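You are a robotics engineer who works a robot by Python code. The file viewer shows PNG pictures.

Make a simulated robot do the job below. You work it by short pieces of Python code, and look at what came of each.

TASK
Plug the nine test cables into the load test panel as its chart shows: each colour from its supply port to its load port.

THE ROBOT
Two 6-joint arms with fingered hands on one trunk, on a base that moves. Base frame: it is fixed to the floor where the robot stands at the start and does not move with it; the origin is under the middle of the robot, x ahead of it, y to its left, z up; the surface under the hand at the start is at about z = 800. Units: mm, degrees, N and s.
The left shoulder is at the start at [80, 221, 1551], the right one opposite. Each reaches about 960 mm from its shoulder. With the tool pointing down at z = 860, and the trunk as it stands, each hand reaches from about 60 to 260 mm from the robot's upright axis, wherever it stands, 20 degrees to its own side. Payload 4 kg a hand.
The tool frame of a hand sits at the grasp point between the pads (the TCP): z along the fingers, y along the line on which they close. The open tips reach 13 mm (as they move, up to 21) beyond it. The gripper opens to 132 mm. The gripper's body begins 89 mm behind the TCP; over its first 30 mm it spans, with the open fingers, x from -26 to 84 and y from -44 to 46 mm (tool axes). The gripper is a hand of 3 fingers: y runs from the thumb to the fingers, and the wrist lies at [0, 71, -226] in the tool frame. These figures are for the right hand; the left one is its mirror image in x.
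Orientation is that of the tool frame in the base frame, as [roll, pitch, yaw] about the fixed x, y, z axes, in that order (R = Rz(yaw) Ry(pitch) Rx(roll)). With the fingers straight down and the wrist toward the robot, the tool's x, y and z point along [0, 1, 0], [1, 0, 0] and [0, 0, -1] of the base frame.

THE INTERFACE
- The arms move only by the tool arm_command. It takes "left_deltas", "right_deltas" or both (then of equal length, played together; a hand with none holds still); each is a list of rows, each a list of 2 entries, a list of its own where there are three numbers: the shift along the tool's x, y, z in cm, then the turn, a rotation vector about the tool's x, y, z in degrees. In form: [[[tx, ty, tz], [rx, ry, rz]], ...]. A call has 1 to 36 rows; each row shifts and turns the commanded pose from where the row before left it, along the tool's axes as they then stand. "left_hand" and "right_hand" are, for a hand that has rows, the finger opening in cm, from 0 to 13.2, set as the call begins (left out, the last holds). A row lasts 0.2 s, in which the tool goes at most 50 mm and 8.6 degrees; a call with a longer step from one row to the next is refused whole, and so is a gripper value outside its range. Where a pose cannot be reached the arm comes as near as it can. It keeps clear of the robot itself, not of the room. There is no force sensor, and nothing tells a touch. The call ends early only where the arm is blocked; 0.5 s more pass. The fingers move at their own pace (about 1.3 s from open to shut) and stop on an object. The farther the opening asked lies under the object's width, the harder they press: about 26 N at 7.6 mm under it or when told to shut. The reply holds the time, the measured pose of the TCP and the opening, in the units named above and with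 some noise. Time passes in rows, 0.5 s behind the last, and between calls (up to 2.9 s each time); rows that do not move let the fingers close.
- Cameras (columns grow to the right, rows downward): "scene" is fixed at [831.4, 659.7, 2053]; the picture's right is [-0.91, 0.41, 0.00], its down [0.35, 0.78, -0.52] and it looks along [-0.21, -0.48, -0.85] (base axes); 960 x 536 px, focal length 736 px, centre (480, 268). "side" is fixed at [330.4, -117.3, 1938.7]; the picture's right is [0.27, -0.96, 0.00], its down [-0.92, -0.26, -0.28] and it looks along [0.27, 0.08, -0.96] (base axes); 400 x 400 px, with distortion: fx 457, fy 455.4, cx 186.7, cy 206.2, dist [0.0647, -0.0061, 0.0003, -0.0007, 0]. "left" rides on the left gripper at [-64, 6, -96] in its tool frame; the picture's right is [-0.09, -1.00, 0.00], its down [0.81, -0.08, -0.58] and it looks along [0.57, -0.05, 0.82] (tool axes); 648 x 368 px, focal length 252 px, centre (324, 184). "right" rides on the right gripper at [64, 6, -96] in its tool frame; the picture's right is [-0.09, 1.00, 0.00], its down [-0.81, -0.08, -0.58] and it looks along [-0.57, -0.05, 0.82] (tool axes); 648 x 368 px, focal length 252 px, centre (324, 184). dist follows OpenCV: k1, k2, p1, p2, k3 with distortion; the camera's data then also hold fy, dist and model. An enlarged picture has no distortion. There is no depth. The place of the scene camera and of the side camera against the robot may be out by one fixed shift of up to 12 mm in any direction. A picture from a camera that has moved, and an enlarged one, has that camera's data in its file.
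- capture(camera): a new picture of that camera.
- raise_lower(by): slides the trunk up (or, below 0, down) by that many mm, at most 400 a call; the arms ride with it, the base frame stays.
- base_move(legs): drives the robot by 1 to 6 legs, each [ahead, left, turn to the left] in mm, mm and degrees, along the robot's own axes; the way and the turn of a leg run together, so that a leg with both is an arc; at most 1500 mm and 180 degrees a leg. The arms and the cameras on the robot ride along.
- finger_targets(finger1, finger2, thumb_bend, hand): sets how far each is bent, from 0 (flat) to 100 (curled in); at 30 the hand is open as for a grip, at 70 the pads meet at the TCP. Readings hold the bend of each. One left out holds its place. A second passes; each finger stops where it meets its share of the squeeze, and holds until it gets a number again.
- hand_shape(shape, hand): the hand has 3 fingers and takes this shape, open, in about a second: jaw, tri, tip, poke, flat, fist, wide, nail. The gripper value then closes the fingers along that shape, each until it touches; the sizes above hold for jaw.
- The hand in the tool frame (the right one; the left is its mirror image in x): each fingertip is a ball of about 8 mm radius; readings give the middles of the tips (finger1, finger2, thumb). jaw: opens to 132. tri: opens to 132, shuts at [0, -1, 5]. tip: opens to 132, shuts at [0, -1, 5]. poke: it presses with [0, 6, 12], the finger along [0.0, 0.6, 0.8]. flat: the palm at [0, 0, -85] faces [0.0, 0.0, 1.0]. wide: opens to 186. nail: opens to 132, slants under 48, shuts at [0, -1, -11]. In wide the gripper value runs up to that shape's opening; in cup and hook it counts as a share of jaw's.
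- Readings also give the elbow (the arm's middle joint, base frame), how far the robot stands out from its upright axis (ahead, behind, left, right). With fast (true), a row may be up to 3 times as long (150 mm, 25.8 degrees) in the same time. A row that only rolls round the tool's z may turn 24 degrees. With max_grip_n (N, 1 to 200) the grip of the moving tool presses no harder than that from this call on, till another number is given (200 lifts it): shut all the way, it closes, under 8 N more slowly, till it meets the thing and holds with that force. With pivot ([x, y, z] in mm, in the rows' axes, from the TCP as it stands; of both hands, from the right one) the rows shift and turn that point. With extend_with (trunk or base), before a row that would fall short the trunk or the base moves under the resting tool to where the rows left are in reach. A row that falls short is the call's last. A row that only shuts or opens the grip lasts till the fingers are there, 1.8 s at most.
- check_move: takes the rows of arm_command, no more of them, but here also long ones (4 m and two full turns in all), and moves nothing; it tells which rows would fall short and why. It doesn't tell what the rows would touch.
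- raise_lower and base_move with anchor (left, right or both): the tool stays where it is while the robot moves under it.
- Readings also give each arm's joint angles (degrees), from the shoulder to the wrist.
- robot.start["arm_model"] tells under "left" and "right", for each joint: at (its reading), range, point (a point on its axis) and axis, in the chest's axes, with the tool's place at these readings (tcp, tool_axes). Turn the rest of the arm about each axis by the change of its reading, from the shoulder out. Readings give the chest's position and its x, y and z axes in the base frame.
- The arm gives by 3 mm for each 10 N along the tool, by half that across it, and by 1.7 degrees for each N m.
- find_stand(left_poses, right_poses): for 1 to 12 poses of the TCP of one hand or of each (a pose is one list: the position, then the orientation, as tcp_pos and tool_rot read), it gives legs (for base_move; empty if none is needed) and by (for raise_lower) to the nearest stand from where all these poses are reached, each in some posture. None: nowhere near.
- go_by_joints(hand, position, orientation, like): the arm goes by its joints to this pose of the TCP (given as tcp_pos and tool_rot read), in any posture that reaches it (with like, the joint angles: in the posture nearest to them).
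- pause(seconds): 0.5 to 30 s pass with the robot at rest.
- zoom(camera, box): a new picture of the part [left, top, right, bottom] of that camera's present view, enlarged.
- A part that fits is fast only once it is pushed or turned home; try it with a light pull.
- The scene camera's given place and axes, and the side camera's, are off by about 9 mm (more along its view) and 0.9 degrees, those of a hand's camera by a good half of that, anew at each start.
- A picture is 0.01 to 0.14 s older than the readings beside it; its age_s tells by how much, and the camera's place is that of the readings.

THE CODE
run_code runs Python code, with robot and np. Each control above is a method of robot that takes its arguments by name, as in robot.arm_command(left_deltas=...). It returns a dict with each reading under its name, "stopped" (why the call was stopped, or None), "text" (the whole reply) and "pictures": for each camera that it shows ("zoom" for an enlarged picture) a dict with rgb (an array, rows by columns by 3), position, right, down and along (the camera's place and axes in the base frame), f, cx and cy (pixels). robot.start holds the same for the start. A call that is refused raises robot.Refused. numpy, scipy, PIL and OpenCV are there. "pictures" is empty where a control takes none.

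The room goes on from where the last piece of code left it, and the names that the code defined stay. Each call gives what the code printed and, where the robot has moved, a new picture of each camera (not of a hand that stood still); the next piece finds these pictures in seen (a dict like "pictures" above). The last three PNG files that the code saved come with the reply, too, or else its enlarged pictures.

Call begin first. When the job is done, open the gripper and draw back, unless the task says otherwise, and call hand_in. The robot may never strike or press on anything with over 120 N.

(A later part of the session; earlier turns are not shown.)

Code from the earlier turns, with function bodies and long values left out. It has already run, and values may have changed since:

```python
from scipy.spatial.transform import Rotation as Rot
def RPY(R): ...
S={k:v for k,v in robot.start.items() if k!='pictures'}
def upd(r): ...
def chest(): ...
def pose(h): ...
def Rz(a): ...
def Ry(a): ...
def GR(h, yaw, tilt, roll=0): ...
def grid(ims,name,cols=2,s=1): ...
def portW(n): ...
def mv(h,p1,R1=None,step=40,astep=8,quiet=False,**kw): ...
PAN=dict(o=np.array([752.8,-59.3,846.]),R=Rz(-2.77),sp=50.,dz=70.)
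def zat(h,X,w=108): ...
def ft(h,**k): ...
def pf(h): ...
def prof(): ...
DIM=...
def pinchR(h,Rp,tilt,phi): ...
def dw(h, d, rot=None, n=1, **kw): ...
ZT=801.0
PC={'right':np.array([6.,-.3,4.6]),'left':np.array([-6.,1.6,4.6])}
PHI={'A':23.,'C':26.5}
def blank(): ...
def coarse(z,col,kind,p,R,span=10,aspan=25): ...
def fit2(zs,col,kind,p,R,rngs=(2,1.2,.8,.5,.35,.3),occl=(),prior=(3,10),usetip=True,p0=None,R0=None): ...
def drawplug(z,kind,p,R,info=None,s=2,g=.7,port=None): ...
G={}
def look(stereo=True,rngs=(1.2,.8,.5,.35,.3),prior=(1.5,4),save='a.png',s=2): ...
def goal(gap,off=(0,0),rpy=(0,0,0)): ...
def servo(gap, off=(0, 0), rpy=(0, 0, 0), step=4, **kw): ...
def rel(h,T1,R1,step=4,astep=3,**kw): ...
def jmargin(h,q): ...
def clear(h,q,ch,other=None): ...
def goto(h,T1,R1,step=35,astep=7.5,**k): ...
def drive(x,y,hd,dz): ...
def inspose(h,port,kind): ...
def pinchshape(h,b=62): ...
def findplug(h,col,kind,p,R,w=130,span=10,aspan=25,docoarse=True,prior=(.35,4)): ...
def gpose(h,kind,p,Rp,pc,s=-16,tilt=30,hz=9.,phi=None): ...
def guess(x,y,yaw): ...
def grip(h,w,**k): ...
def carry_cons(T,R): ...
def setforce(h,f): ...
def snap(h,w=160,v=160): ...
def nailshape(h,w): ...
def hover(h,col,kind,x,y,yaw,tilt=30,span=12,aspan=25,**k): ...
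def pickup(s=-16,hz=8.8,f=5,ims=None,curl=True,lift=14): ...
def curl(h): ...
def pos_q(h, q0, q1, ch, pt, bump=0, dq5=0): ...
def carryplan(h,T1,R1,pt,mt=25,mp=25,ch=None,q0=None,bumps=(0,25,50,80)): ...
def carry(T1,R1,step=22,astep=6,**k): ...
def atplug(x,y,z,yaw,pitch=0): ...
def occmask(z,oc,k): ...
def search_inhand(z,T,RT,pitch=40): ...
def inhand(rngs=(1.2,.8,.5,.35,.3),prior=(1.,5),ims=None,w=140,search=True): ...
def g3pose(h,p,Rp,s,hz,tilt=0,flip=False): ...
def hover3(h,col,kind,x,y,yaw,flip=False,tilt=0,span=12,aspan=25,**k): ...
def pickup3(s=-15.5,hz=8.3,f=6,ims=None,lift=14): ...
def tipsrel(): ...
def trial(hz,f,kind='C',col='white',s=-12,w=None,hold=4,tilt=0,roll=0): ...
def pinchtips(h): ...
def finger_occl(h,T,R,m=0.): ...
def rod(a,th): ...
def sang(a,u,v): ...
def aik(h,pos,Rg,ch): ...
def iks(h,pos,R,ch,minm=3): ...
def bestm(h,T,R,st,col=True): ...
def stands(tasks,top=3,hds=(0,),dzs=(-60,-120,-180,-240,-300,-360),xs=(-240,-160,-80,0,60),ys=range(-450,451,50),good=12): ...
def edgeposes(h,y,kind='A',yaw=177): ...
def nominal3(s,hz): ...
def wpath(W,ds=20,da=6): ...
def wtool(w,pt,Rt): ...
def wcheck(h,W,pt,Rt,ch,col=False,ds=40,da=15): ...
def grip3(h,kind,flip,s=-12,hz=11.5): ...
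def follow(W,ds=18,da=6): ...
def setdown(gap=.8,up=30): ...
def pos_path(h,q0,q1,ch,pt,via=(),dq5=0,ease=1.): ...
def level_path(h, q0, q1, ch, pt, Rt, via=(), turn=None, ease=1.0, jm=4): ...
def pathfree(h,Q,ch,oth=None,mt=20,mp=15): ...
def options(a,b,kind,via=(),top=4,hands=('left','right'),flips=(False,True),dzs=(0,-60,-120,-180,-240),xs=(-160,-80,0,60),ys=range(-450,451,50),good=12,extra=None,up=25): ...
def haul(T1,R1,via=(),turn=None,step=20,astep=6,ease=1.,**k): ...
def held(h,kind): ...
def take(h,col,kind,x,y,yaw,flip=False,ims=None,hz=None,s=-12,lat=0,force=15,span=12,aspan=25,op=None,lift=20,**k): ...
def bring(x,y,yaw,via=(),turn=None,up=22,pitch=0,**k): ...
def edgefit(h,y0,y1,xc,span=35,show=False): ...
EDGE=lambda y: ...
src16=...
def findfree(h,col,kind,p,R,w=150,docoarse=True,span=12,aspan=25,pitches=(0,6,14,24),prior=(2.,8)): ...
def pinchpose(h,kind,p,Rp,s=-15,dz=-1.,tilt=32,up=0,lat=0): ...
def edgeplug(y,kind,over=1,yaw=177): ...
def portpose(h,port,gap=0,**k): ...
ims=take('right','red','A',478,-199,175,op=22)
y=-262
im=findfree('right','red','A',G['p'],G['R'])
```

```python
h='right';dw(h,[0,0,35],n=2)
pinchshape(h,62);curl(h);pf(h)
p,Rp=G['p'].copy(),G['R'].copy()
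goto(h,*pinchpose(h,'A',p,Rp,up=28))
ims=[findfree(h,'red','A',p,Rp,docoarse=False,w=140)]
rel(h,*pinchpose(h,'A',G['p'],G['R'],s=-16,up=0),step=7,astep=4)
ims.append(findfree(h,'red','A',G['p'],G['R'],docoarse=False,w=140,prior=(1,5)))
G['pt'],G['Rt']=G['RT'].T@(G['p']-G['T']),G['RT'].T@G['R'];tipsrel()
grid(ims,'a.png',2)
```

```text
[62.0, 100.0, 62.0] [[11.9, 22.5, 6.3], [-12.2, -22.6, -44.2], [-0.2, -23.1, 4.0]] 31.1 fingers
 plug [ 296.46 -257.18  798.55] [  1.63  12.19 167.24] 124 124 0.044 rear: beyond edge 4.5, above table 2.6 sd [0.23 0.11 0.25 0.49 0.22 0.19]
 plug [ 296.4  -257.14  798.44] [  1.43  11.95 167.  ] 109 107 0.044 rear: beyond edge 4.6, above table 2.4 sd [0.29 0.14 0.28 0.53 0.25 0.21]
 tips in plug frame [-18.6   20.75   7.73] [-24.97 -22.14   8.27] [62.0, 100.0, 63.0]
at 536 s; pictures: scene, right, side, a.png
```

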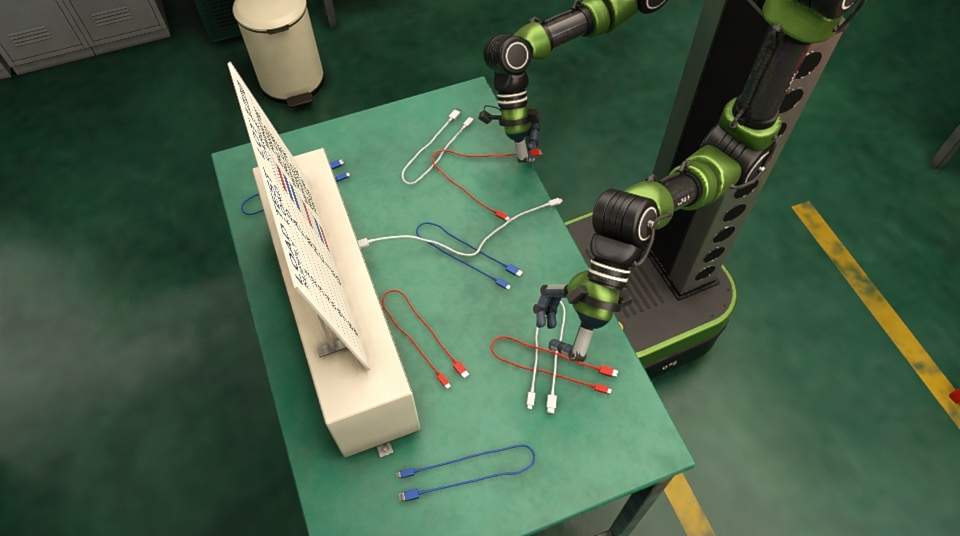

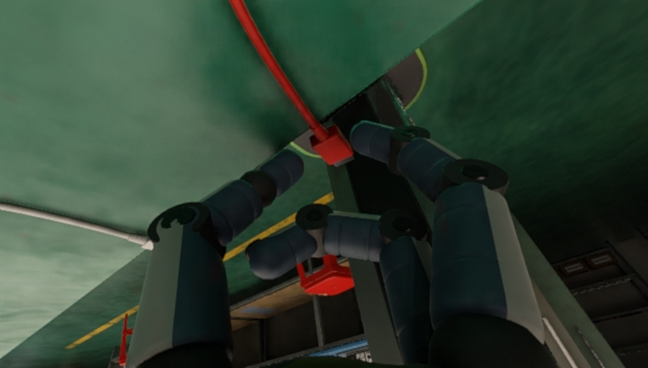

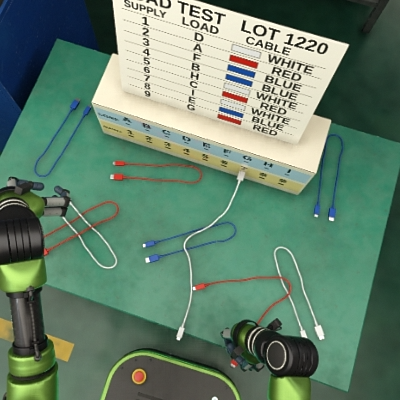

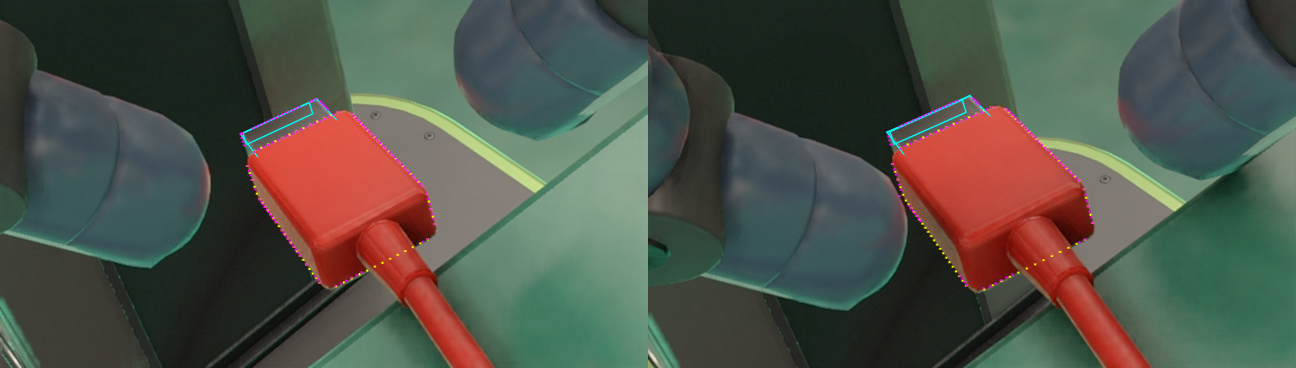

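```python
T0,R0=pose(h);print(T0,RPY(R0),[T0+R0@t for t in S[h+'_fingertips']],S['stopped'],[k for k in S['text'].split('\n') if 'reach' in k or 'block' in k])
print(pinchpose(h,'A',G['p'],G['R'],s=-16)[0])
for k in range(3):
    dw(h,-R0[:,2]*5,n=2);T,R=pose(h);print(R0.T@(T-T0),Rot.from_matrix(R0.T@R).as_rotvec(degrees=True))
blank()
```

```text
[ 314.6 -255.3  816.7] [171.5  17.4 -37.6] [array([ 308.76, -280.07,  810.37]), array([ 332.57, -232.68,  858.87]), array([ 324.56, -239.69,  811.14])] None []
[ 308.73 -257.72  806.98]
[-1.14  5.49 -1.79] [-0.27 -0.11  0.08]
[-1.7   1.77 -0.89] [-0.84 -0.42  0.13]
[-0.94  3.2  -4.1 ] [-1.08 -0.36  0.33]
at 540 s; pictures: scene, right, side, a.png
```

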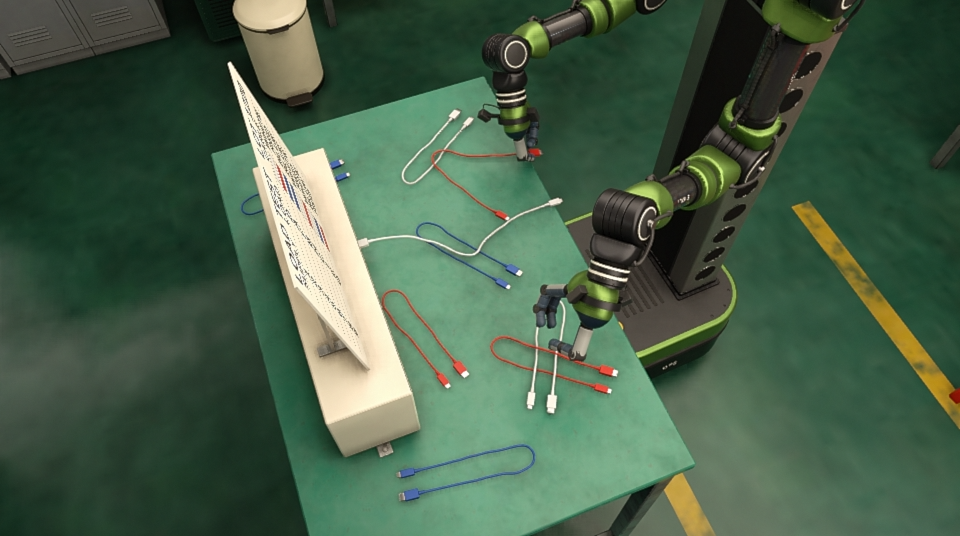

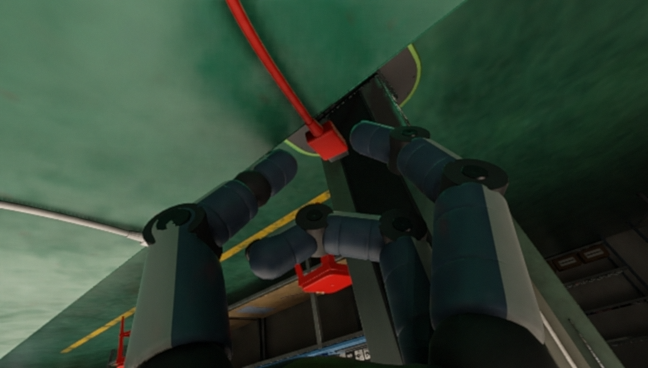

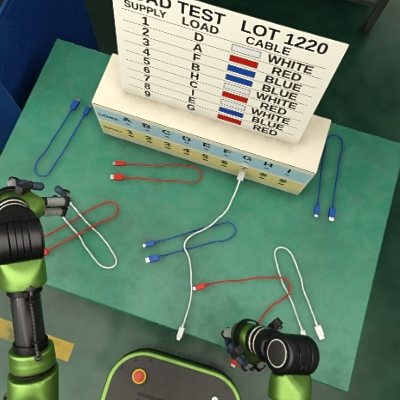

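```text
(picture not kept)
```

```python
src17=r'''
def tabdist(X):
    X=np.atleast_2d(X);a=np.maximum((EDGE(X[:,1])-X[:,0])*.9987,0);b=np.maximum(X[:,2]-ZT,0);return np.hypot(a,b)
def fingerclear(h,T,R,tips=None):
    f,f2,th=(np.array(S[h+'_fingertips']) if tips is None else tips)+[0,1.9 if h=='left' else 0,0];out=[]
    for t,d,sg in((f,[0,20,-24],1),(th,[0,-19,-26],-1)):
        P=np.array([t+np.array(d)*k for k in np.linspace(0,1.6,9)]);c=(tabdist(P@R.T+T)-np.linspace(8.3,11,9)).min()
        nail=np.array([t+[x,sg*1.5,9.5] for x in(-3,3)]+[t+[x,sg*7,5.5] for x in(-5,5)])
        out.append(min(c,tabdist(nail@R.T+T).min()))
    return np.array(out)
'''
open('move5.py','w').write(src17);exec(src17)
print('at contact',fingerclear(h,T0,R0))
for tilt in(26,34):
  for s in(-16,-14,-12,-10):
    print(tilt,s,fingerclear(h,*pinchpose(h,'A',G['p'],G['R'],s=s,tilt=tilt)),end=' | ')
    q=iks(h,*portpose(h,'9',s=s,tilt=tilt),chest(),0);print(np.round(clear(h,q[0],chest())[:2],1))
```

```text
at contact [8.7 0. ]
26 -16 [11.71 -4.56] | [33.7  1.5]
26 -14 [13.63 -3.78] | [33.7 -0.5]
26 -12 [15.56 -2.44] | [33.7 -2.5]
26 -10 [17.49 -0.83] | [33.7 -4.5]
34 -16 [11.78 -5.59] | [33.3  4.1]
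34 -14 [13.71 -4.79] | [33.3  2.1]
34 -12 [15.63 -3.33] | [33.3  0.1]
34 -10 [17.56 -2.49] | [33.3 -1.9]
at 540 s; pictures: none, as the robot has not moved
```

```python
dw(h,[0,0,14],n=2)
ft(h,finger1=64,thumb_bend=65);pf(h)
im=findfree(h,'red','A',G['p'],G['R'],docoarse=False,w=140)
for tilt in(15,26,34):
    print(tilt,[(s,np.round(fingerclear(h,*pinchpose(h,'A',G['p'],G['R'],s=s,tilt=tilt,dz=0)),1)[1]) for s in(-16,-14,-12,-10,-8)])
for yaw in(177,187,195):
  for over in(4,8,12,16):
    p=np.array([EDGE(-260)-over,-260,ZT+2]);Rp=Rz(yaw)@Ry(8+over*.9);p=p+Rp@[24,0,0]
    print(yaw,over,np.round(fingerclear(h,*pinchpose(h,'A',p,Rp,s=-16,tilt=33)),1),end=';')
  print()
grid([im],'a.png',1)
```

```text
[64.0, 100.0, 65.0] [[11.9, 18.2, 6.1], [-12.2, -22.6, -44.2], [0.0, -16.8, 3.6]] 22.1 fingers
 plug [ 296.62 -257.35  798.9 ] [  1.46  12.45 166.8 ] 108 108 0.045 rear: beyond edge 4.4, above table 3.1 sd [0.27 0.14 0.32 0.6  0.26 0.2 ]
15 [(-16, np.float64(-0.1)), (-14, np.float64(1.3)), (-12, np.float64(2.6)), (-10, np.float64(4.0)), (-8, np.float64(5.6))]
26 [(-16, np.float64(-0.9)), (-14, np.float64(0.1)), (-12, np.float64(1.3)), (-10, np.float64(2.8)), (-8, np.float64(3.8))]
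34 [(-16, np.float64(-1.8)), (-14, np.float64(-0.9)), (-12, np.float64(0.4)), (-10, np.float64(1.3)), (-8, np.float64(2.2))]
177 4 [ 5.4 -0.3];177 8 [9.3 2.9];177 12 [13.1  6.3];177 16 [16.8 10.1];
187 4 [1.5 2.8];187 8 [5.2 6.2];187 12 [ 9.1 10. ];187 16 [13. 14.];
195 4 [-1.6  5.3];195 8 [1.9 9. ];195 12 [ 5.7 13. ];195 16 [ 9.6 17. ];
at 541 s; pictures: scene, right, side, a.png
```

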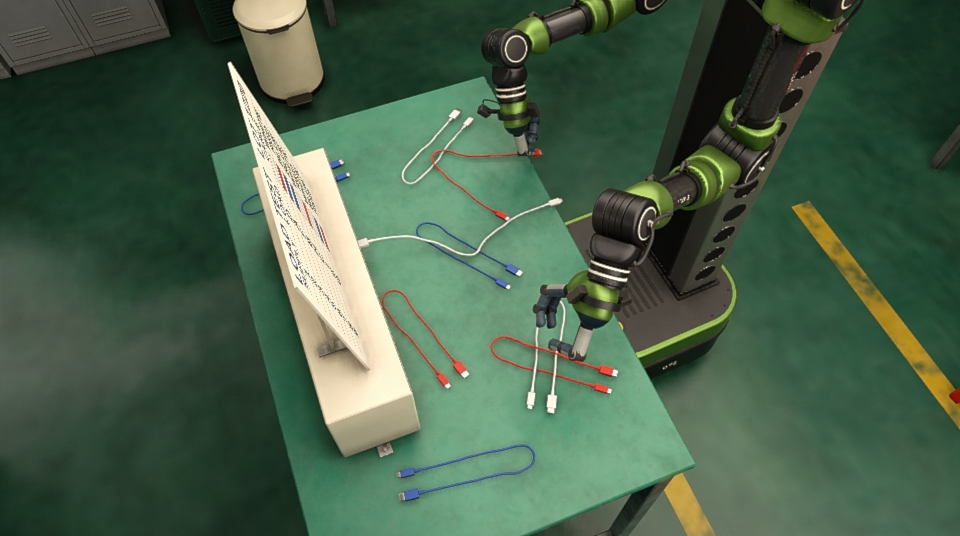

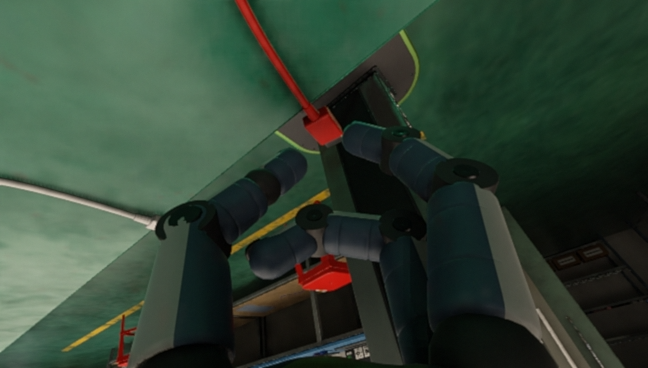

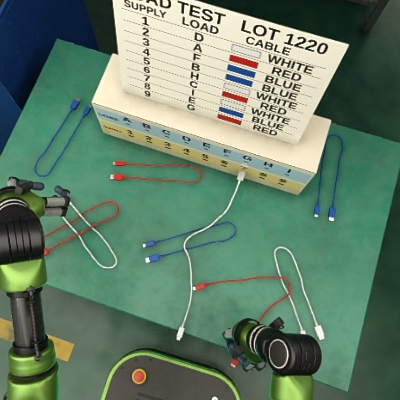

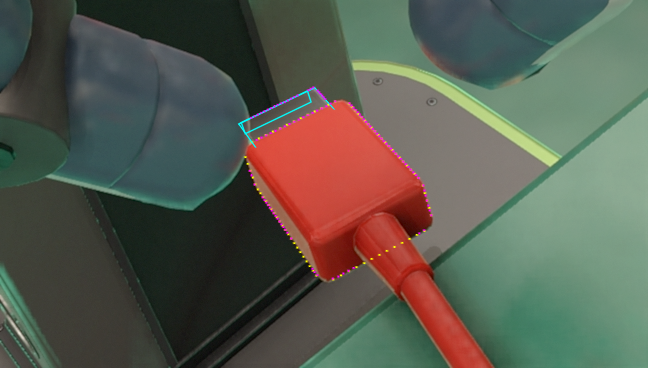

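```python
src18=r'''
POPEN={'A':64,'C':65}
def inh(): G['pt'],G['Rt']=G['RT'].T@(G['p']-G['T']),G['RT'].T@G['R']
def epinch(s=-16,tilt=33,dz=-.3,ims=None,far=True):
    h,col,kind=G['h'],G['col'],G['kind'];ims=[] if ims is None else ims
    tg=lambda:pinchpose(h,kind,G['p'],G['R'],s=s,tilt=tilt,dz=dz)
    if far:
        T,R=tg();goto(h,T+[0,0,17],R,mt=15);findfree(h,col,kind,G['p'],G['R'],docoarse=False,w=140)
        if G['inf']['inl']<50: raise RuntimeError('poor fit')
    c=fingerclear(h,*tg());print(' finger clearance',c)
    if c.min()<.8: raise RuntimeError('too near the edge')
    for k in range(3):
        rel(h,*tg(),step=6,astep=4);im=findfree(h,col,kind,G['p'],G['R'],docoarse=False,w=140,prior=(1,5))
        T,R=tg();e=G['R'].T@(T-G['T']);print(' err',e)
        if abs(e[2])<.7 and abs(e[1])<1.2 and abs(e[0])<1.3: break
        if np.linalg.norm(e)>4: raise RuntimeError('did not get there')
    ims.append(im);inh();tipsrel();return ims
def pclose(f1,th,ims=None,search=False):
    h=G['h'];ft(h,finger1=f1,thumb_bend=th);pf(h)
    a,b=pinchtips(h);m=G['Rt'].T@((a+b)/2-G['pt']);G['pt']=G['pt']+G['Rt']@[0,m[1],0]
    inhand(ims=ims,search=search,rngs=(2,1.2,.8,.5,.35,.3))
'''
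open('move6.py','w').write(src18);exec(src18)
ft(h,finger1=64,thumb_bend=64)
ims=epinch(s=-9,tilt=24,dz=0)
pclose(69,68,ims)
dw(h,[-9,0,-1.5],n=3);G['p']=G['p']+[-9,0,-1.5]
ft(h,finger1=64,thumb_bend=64)
ims.append(findfree(h,'red','A',G['p'],G['R'],docoarse=False,w=140))
grid(ims,'a.png',2)
```

```text
plug [ 295.61 -257.    798.21] [  1.62  10.75 167.57] 105 89 0.042 rear: beyond edge 5.3, above table 1.7 sd [0.34 0.21 0.52 0.71 0.39 0.25]
 finger clearance [16.83  2.64]
 plug [ 295.75 -256.88  797.16] [  2.06  11.62 167.78] 84 76 0.041 rear: beyond edge 5.2, above table 1.0 sd [0.26 0.16 0.33 0.53 0.31 0.26]
 err [-0.06 -0.76 -0.39]
 tips in plug frame [-6.34 20.05 -0.43] [-10.82 -18.33   0.53] [64.0, 100.0, 64.0]
[70.0, 100.0, 69.0] [[12.3, 8.1, 5.5], [-12.2, -22.6, -44.2], [-0.1, -11.1, 3.6]] 7.9 fingers
 fit 65 58 0.024 shift in hand [-0.34  0.28  0.43] [-4.78 -1.05  8.54] hand tilt 24
 tips in plug frame [-8.54 12.51 -0.9 ] [ -9.39 -10.35   0.73] [70.0, 100.0, 69.0]
 plug [ 288.6  -252.98  796.74] [  7.17  -0.52 171.43] 40 32 0.027 rear: beyond edge 11.8, above table -4.5 sd [0.73 0.45 1.02 2.18 1.31 0.52]
at 549 s; pictures: scene, right, side, a.png
```

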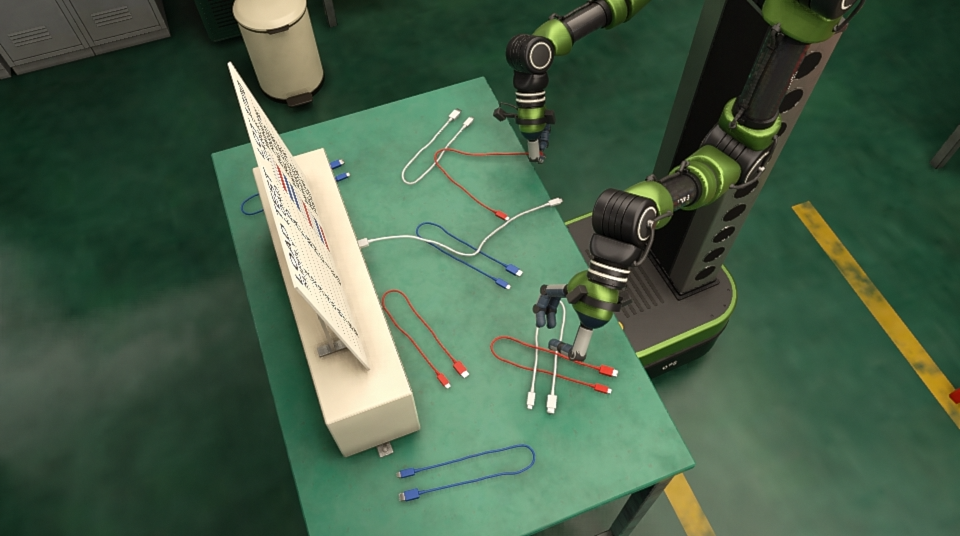

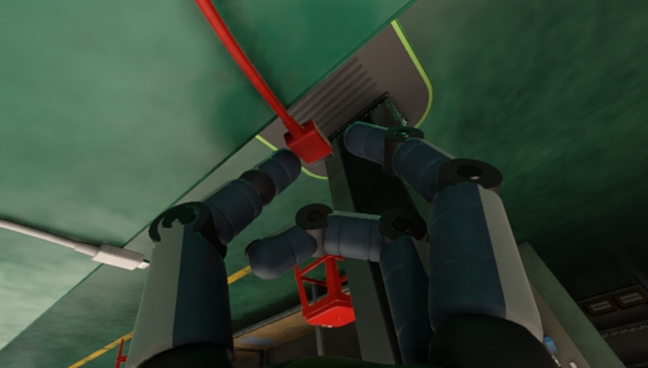

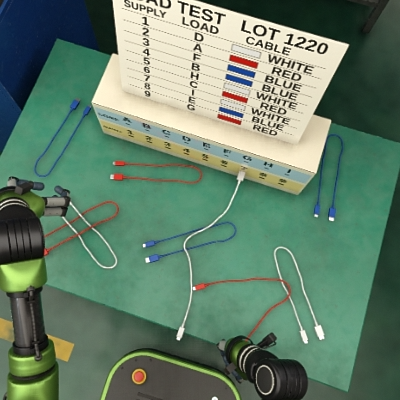

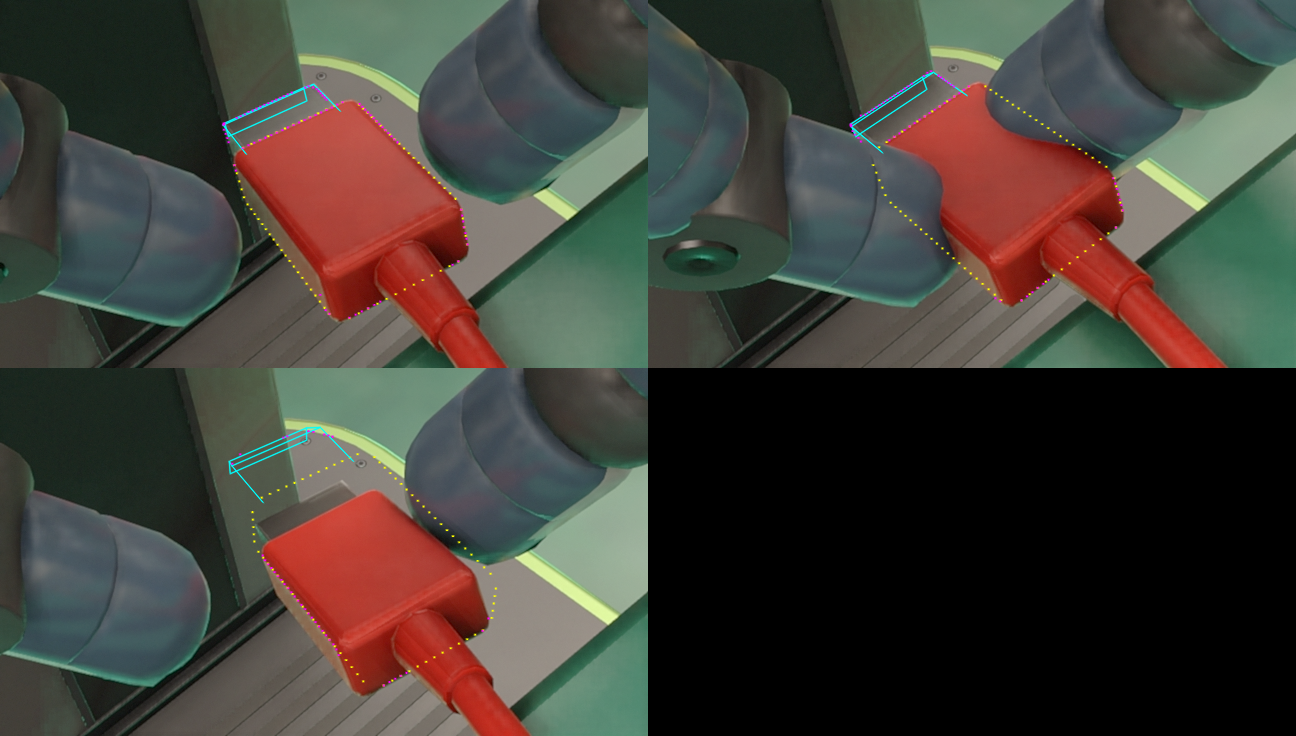

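```python
dw(h,[0,0,14],n=3)
im=findfree(h,'red','A',np.array([290,-254,795.]),Rz(167)@Ry(18),w=150,pitches=(12,18,24,30))
grid([im],'a.png',1)
for s in(-17,-16,-14): print(fingerclear(h,*pinchpose(h,'A',G['p'],G['R'],s=s,tilt=33)))
```

```text
plug [ 291.17 -251.6   789.57] [ -1.3   21.02 162.33] 129 119 0.038 rear: beyond edge 11.6, above table -2.8 sd [0.17 0.11 0.26 0.5  0.28 0.18]
[15.25 -2.98]
[16.15 -2.58]
[17.96 -1.45]
at 550 s; pictures: scene, right, side, a.png
```

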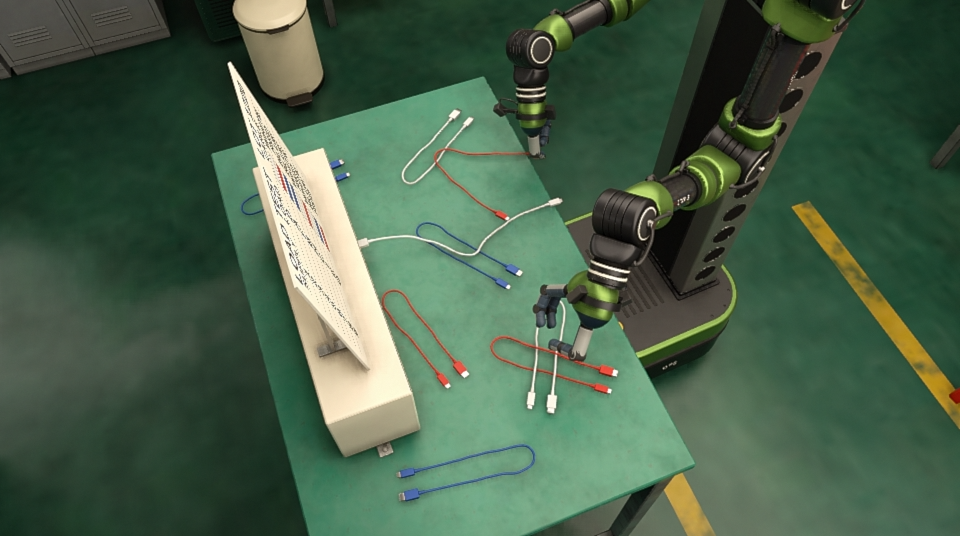

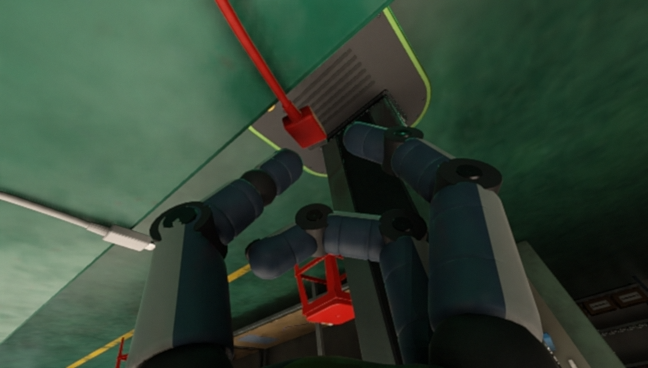

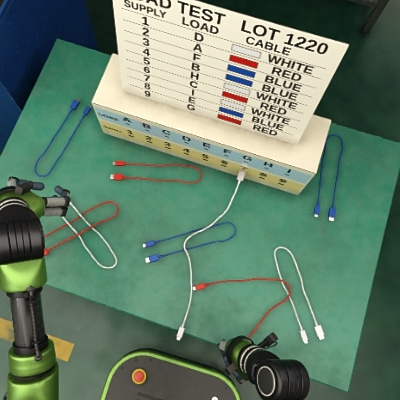

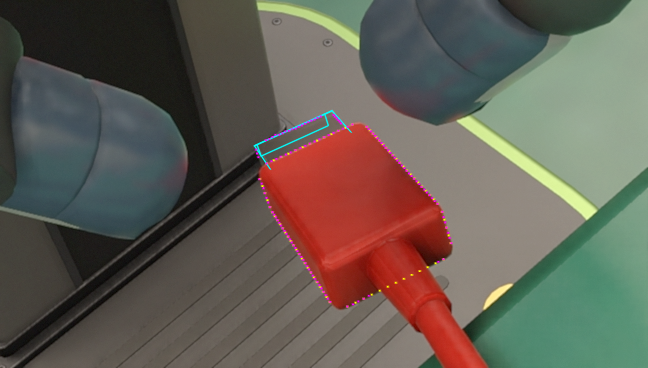

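```python
src19=r'''
def pinchpose(h,kind,p,Rp,s=-16,dz=-.3,tilt=33,up=0,lat=0,yo=0):
    R=pinchR(h,Rp@Rz(yo),tilt,PHI[kind]);return p+Rp@[s,lat,dz]-R@PC[h]-R[:,2]*up,R
def bestpinch(need=2.,s0=-16.5,tilt=33):
    h,kind=G['h'],G['kind'];sg=1 if h=='right' else -1;b=POPEN[kind];y=23-(b-62)*1.85
    tips=np.array([[12*sg,y,6],[0,0,-44],[0,-y,3.8]]);best=None
    for yo in range(-6,17,2):
        for s in np.arange(s0,-13.4,1):
            c=fingerclear(h,*pinchpose(h,kind,G['p'],G['R'],s=s,tilt=tilt,yo=yo*sg),tips).min();sc=min(c,need)*10-abs(yo+3)*.4-(s-s0)*1.2
            if best is None or sc>best[0]: best=(sc,s,yo*sg,c)
    return best[1:]
def epinch(s=-16,tilt=33,dz=-.3,yo=0,ims=None,far=True,edge=True):
    h,col,kind=G['h'],G['col'],G['kind'];ims=[] if ims is None else ims
    tg=lambda:pinchpose(h,kind,G['p'],G['R'],s=s,tilt=tilt,dz=dz,yo=yo)
    if far:
        T,R=tg();goto(h,T+[-2,0,18],R,mt=15);im=findfree(h,col,kind,G['p'],G['R'],docoarse=False,w=140)
        if G['inf']['inl']<50: grid([im],'a.png',1);raise RuntimeError('poor fit')
    c=fingerclear(h,*tg());print(' finger clearance',c)
    if edge and c.min()<.5: raise RuntimeError('too near the edge')
    for k in range(3):
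        rel(h,*tg(),step=6,astep=4);im=findfree(h,col,kind,G['p'],G['R'],docoarse=False,w=140,prior=(.7,3))
        T,R=tg();e=G['R'].T@(T-G['T']);print(' err',e)
        if abs(e[2])<.7 and abs(e[1])<1.2 and abs(e[0])<1.3: break
        if np.linalg.norm(e)>4: grid([im],'a.png',1);raise RuntimeError('did not get there')
    ims.append(im);inh();tipsrel();return ims
def pclose(f1,th,ims=None,search=False):
    h=G['h'];a0,b0=pinchtips(h);ft(h,finger1=f1,thumb_bend=th);pf(h)
    a,b=pinchtips(h);c=(a+b)/2;m=G['Rt'].T@(c-G['pt']);m[1]=0
    ang=lambda v:np.degrees(np.arctan2(v[0],v[1]));n=np.linalg.norm(a0-b0);W=DIM[G['kind']]['W']+15.5
    d0=ang(a0-b0) if n<W else np.sign(a[0])*np.degrees(np.arcsin(12/W))
    G['Rt']=Rz(-(ang(a-b)-d0)*.9)@G['Rt'];G['pt']=c-G['Rt']@m
    inhand(ims=ims,search=search,rngs=(2,1.2,.8,.5,.35,.3))
'''
open('move7.py','w').write(src19);exec(src19)
s,yo,c=bestpinch();print(s,yo,c)
ims=epinch(s=s,yo=yo)
pclose(70,69,ims)
dw(h,[-3,0,12],n=3);dw(h,[3,0,25],n=3)
inhand(ims=ims);pf(h)
grid(ims,'a.png',2)
```

```text
-15.5 16 2.2032896428985342
 plug [ 291.26 -251.42  790.82] [ -1.86  21.19 162.21] 131 123 0.048 rear: beyond edge 11.5, above table -1.5 sd [0.22 0.08 0.3  0.44 0.23 0.15]
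 finger clearance [11.97  3.03]
 plug [ 291.88 -251.91  791.51] [ -1.5   21.28 162.21] 129 110 0.046 rear: beyond edge 10.9, above table -0.8 sd [0.21 0.07 0.24 0.49 0.21 0.17]
 err [-0.01  0.02  0.56]
 tips in plug frame [-19.17  18.41  -0.83] [-12.71 -18.62  -1.08] [64.0, 100.0, 63.0]
[65.0, 100.0, 69.0] [[11.5, 14.5, 8.0], [-12.2, -22.6, -44.2], [0.1, -11.5, 4.0]] 12.4 fingers
 fit 71 57 0.043 shift in hand [-0.61  1.12 -0.98] [-10.69   2.47   5.97] hand tilt 36
 tips in plug frame [-15.1   14.75  -0.39] [-12.53 -13.75  -2.1 ] [65.0, 100.0, 69.0]
 fit 68 59 0.033 shift in hand [0.69 0.4  1.64] [-7.14 -3.27 -4.77] hand tilt 31
 tips in plug frame [-16.88  13.87   0.83] [-13.33 -14.7   -2.54] [64.0, 100.0, 68.0]
[64.0, 100.0, 68.0] [[11.6, 15.3, 8.2], [-12.2, -22.6, -44.2], [0.1, -10.5, 1.7]] 12.9 fingers
at 556 s; pictures: scene, right, side, a.png
```

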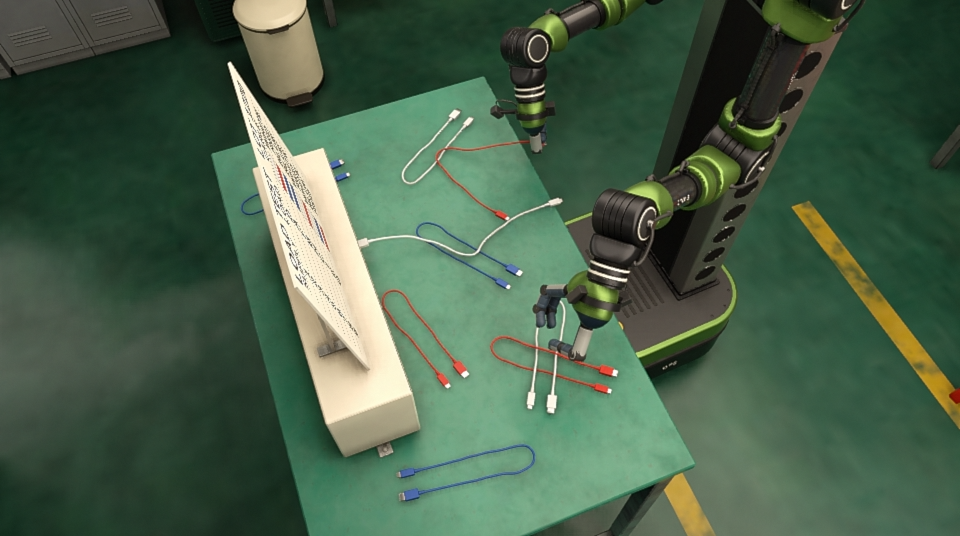

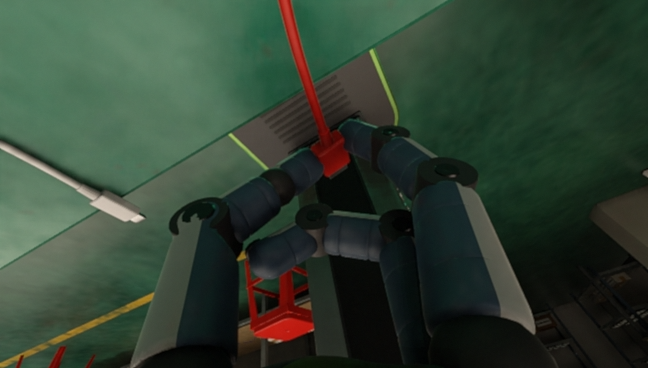

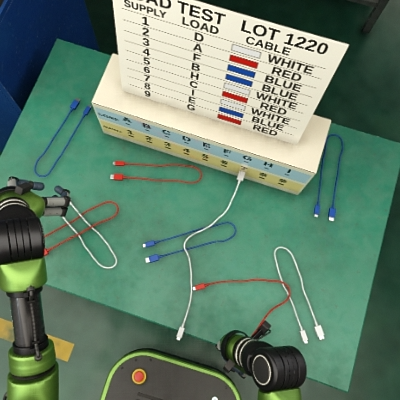

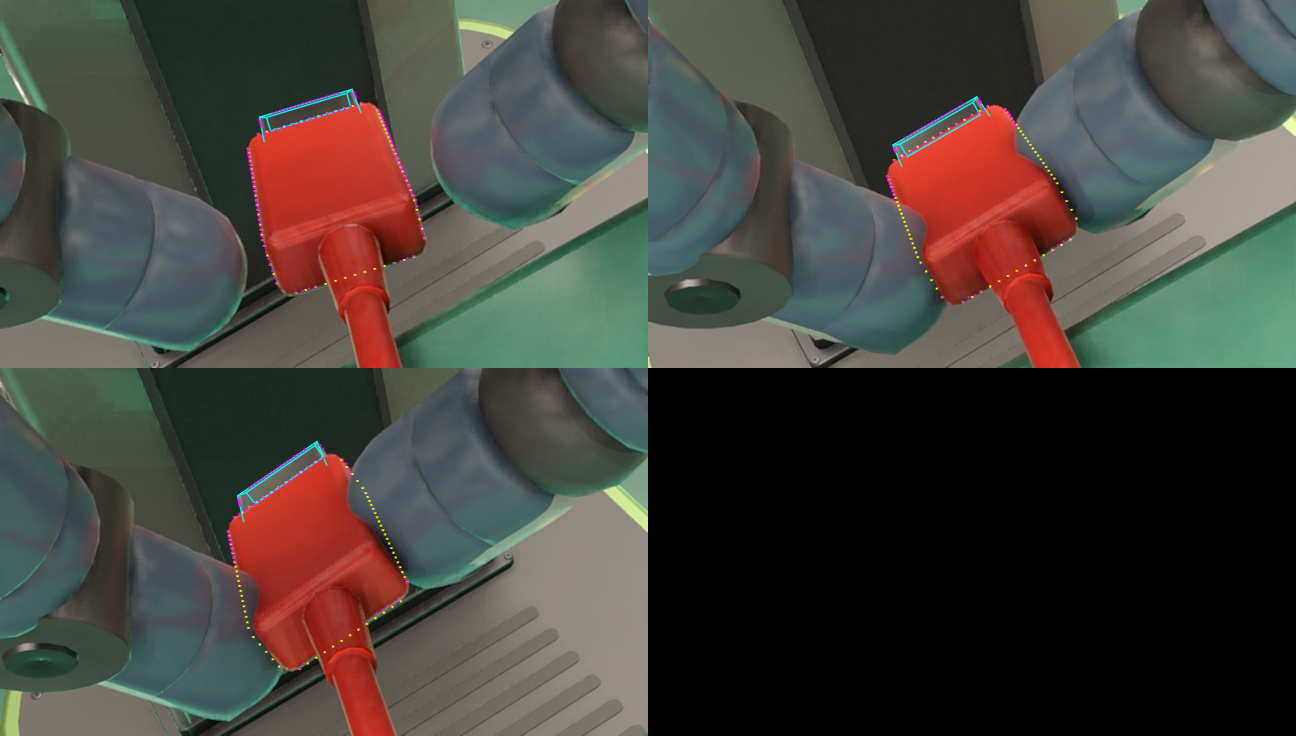

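```python
ims=[]
for k in range(2):
    upd(robot.pause(seconds=3));inhand(ims=ims,search=False);pf(h)
G['port']='9';T,R=goal(10);print(RPY(R),[ (round(jmargin(h,q)),np.round(clear(h,q,chest())[:2])) for q in iks(h,T,R,chest(),0)])
T,R=goal(-9);print([ (round(jmargin(h,q)),np.round(clear(h,q,chest())[:2])) for q in iks(h,T,R,chest(),0)])
grid(ims,'a.png',2)
```

```text
fit 68 60 0.035 shift in hand [ 0.2   0.04 -0.09] [-0.02 -0.01  0.08] hand tilt 31
 tips in plug frame [-17.06  13.86   0.92] [-13.56 -14.72  -2.46] [64.0, 100.0, 68.0]
[64.0, 100.0, 68.0] [[11.6, 15.3, 8.2], [-12.2, -22.6, -44.2], [0.1, -10.5, 1.7]] 12.9 fingers
 fit 67 54 0.026 shift in hand [ 0.09  0.04 -0.07] [-0.1  -0.14 -0.03] hand tilt 31
 tips in plug frame [-17.16  13.8    1.06] [-13.65 -14.76  -2.38] [64.0, 100.0, 68.0]
[64.0, 100.0, 68.0] [[11.6, 15.3, 8.2], [-12.2, -22.6, -44.2], [0.1, -10.5, 1.7]] 12.9 fingers
[146.83  23.21 155.13] [(38, array([26., 23.]))]
[(33, array([26.,  4.]))]
at 562 s; pictures: scene, side, a.png
```

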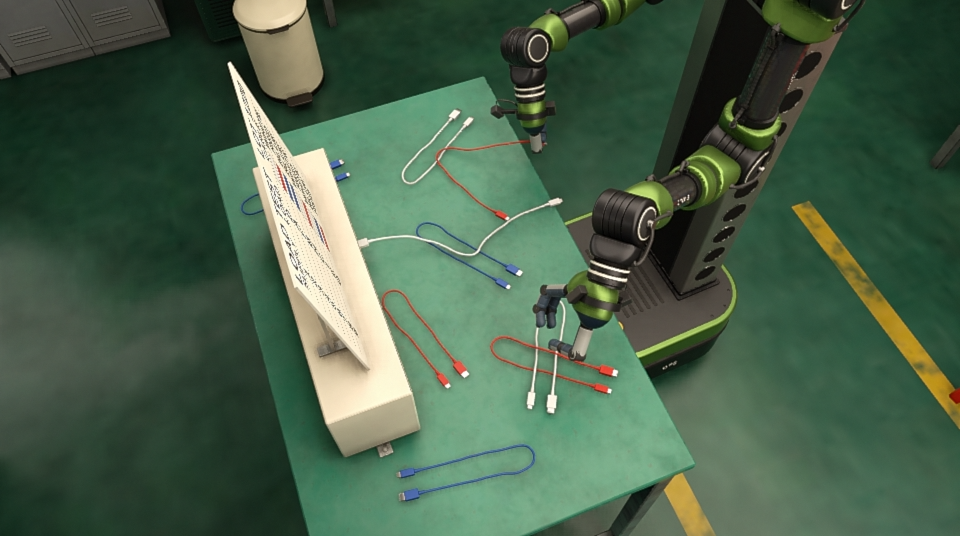

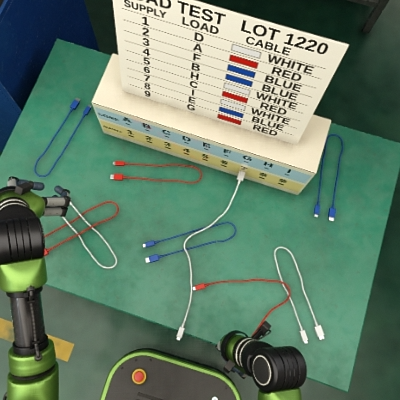

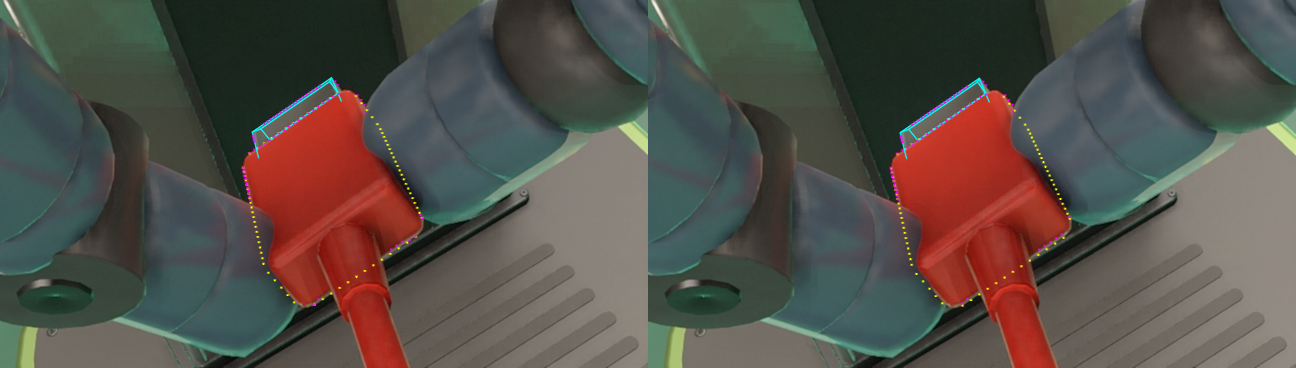

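```python
T,R=goal(35)
haul(T,R,via=[(340,-262,870),(560,-262,875)],turn=190)
inhand(search=True);pf(h)
py=portW('9')[1]
goto('left',np.array([660,py+180,885.]),GR('left',-70,42))
look(save=None)
servo(8,step=7);look(s=1)
```

```text
fit 65 63 0.047 shift in hand [ 1.48  1.1  -0.42] [-0.15  0.07  2.36] hand tilt 32
 tips in plug frame [-17.94  14.34   1.76] [-14.55 -11.96  -0.94] [64.0, 100.0, 68.0]
[64.0, 100.0, 68.0] [[11.7, 16.2, 8.4], [-12.2, -22.6, -44.2], [-0.1, -7.0, 2.7]] 12.2 fingers
  reg right 9G7'6F [ 0.19  0.32 -0.5  -0.01 -0.03 -0.04] res 1.4
  reg left 98IH8' [ 0.14 -0.83  0.85  0.05 -0.02 -0.04] res 1.1
 fit 132 121 0.053 sd [0.06 0.04 0.04 0.37 0.18 0.36] shift in hand [-0.9  -0.14  0.47] [0.29 0.27 0.28]
 tip rel. port (in,left,up) [-34.07   0.97   0.1 ] rpy [0.05 0.47 2.77]
  reg right HG7'H'6 [-0.1  -0.41  0.83  0.03 -0.01  0.07] res 2.0
  reg left 989'IH [ 0.06 -0.82  0.79  0.01 -0.03 -0.02] res 1.6
 fit 129 111 0.055 sd [0.07 0.04 0.04 0.41 0.36 0.4 ] shift in hand [-0.06  0.01 -0.02] [-0.08 -0.8  -0.04]
 tip rel. port (in,left,up) [-7.46  0.22  0.15] rpy [ 0.04 -0.88  0.04]
at 575 s; pictures: scene, right, left, side, a.png
```

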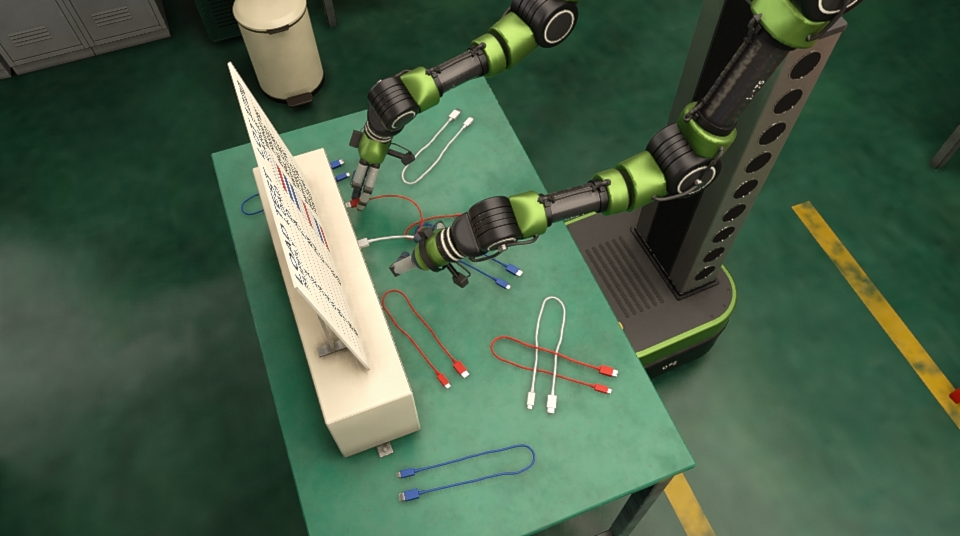

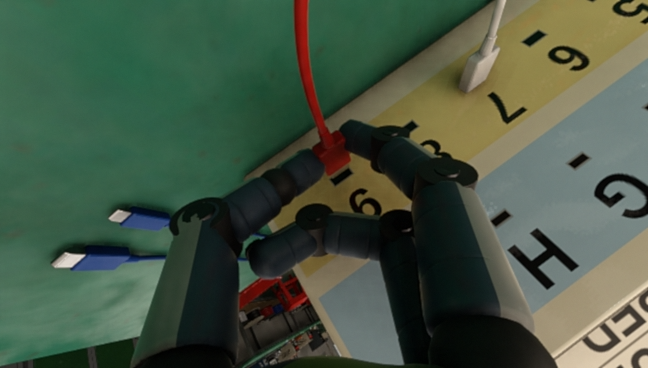

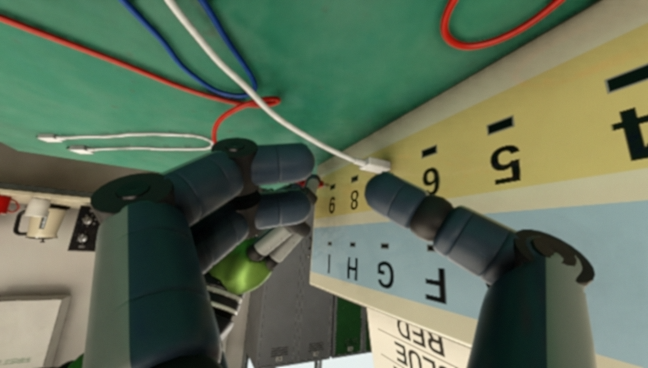

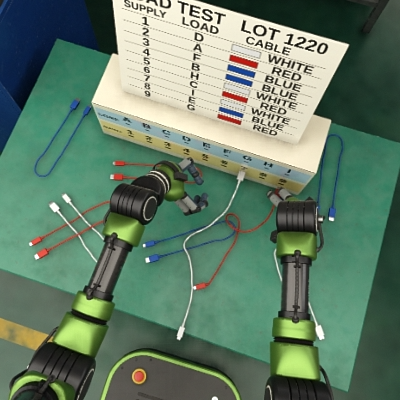

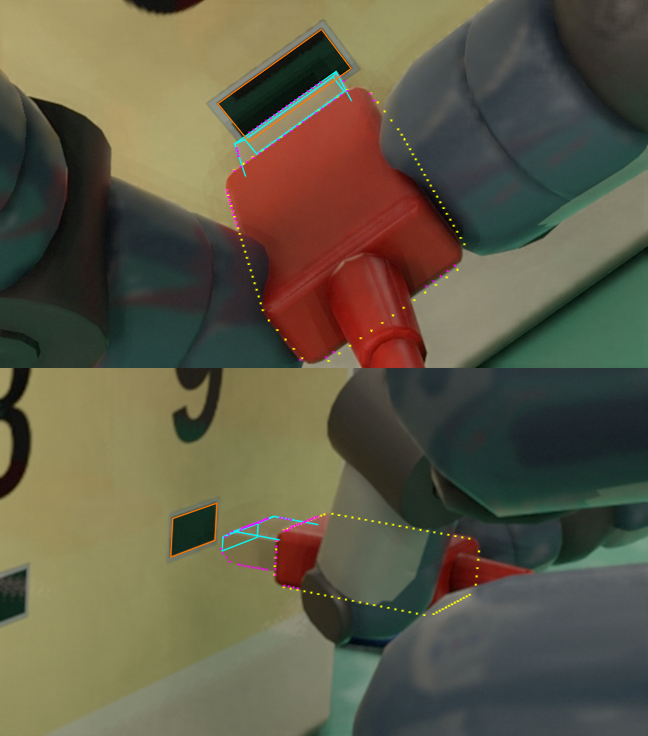

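```python
src20=r'''
def err():
    return PAN['R'].T@(G['p']+G['R']@[DIM[G['kind']]['tl'],0,0]-portW(G['port'])),np.array(RPY(PAN['R'].T@G['R']))
def toolin(): return (G['T']-portW(G['port']))@PAN['R']
def push(d,lat=(0,0),n=None):
    dw(G['h'],PAN['R']@[d,lat[0],lat[1]],n=n or int(max(2,abs(d)/1.5)))
'''
open('ins1.py','w').write(src20);exec(src20)
servo(-1.8,step=3);look(s=1,save=None);t0=toolin();e0=err()[0];print(t0)
cum=0
for d in(4,4):
    push(d);cum+=d;look(s=1,rngs=(2,1.2,.8,.5,.35,.3));print('cum',cum,'tool moved',toolin()-t0);pf(h)
```

```text
reg right HG7'66' [ 0.55  1.05 -0.12 -0.06  0.04  0.01] res 1.4
  reg left 89'IH8' [ 0.05 -0.76  0.75  0.01 -0.06  0.01] res 1.7
 fit 111 92 0.044 sd [0.09 0.05 0.05 0.48 0.32 0.39] shift in hand [-0.09  0.11 -0.29] [0.01 0.14 0.02]
 tip rel. port (in,left,up) [ 0.75 -0.01  0.28] rpy [ 0.18 -0.16  0.08]
[-22.21  -6.91   4.79]
  reg right HG7'66' [ 0.13  0.02  0.68  0.08 -0.06 -0.02] res 2.6
  reg left 89'IH8' [ 0.17 -0.77  0.67  0.01 -0.05 -0.01] res 1.5
 fit 75 48 0.036 sd [0.08 0.05 0.06 0.64 0.27 0.48] shift in hand [-0.7   0.02  0.94] [ 0.59 -0.46  0.97]
 tip rel. port (in,left,up) [ 2.5   0.31 -0.07] rpy [ 0.77 -0.37  0.62]
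cum 4 tool moved [ 2.42  0.31 -1.27]
[64.0, 100.0, 68.0] [[11.7, 16.2, 8.4], [-12.2, -22.6, -44.2], [-0.1, -7.0, 2.7]] 12.2 fingers
  reg right HG7'H'6 [ 0.19  0.24  1.1  -0.05 -0.04  0.05] res 2.1
  reg left 89'IH8' [ 0.15 -0.82  0.62  0.   -0.06 -0.  ] res 1.6
 fit 61 54 0.044 sd [0.08 0.09 0.05 0.65 0.28 0.61] shift in hand [-0.46  0.02 -0.05] [-1.05  0.19 -1.05]
 tip rel. port (in,left,up) [ 4.09 -0.25 -0.11] rpy [-0.35  0.02 -0.28]
cum 8 tool moved [ 4.5  -0.16 -1.15]
[64.0, 100.0, 68.0] [[11.7, 16.2, 8.4], [-12.2, -22.6, -44.2], [-0.1, -7.0, 2.7]] 12.2 fingers
at 578 s; pictures: scene, right, side, a.png
```

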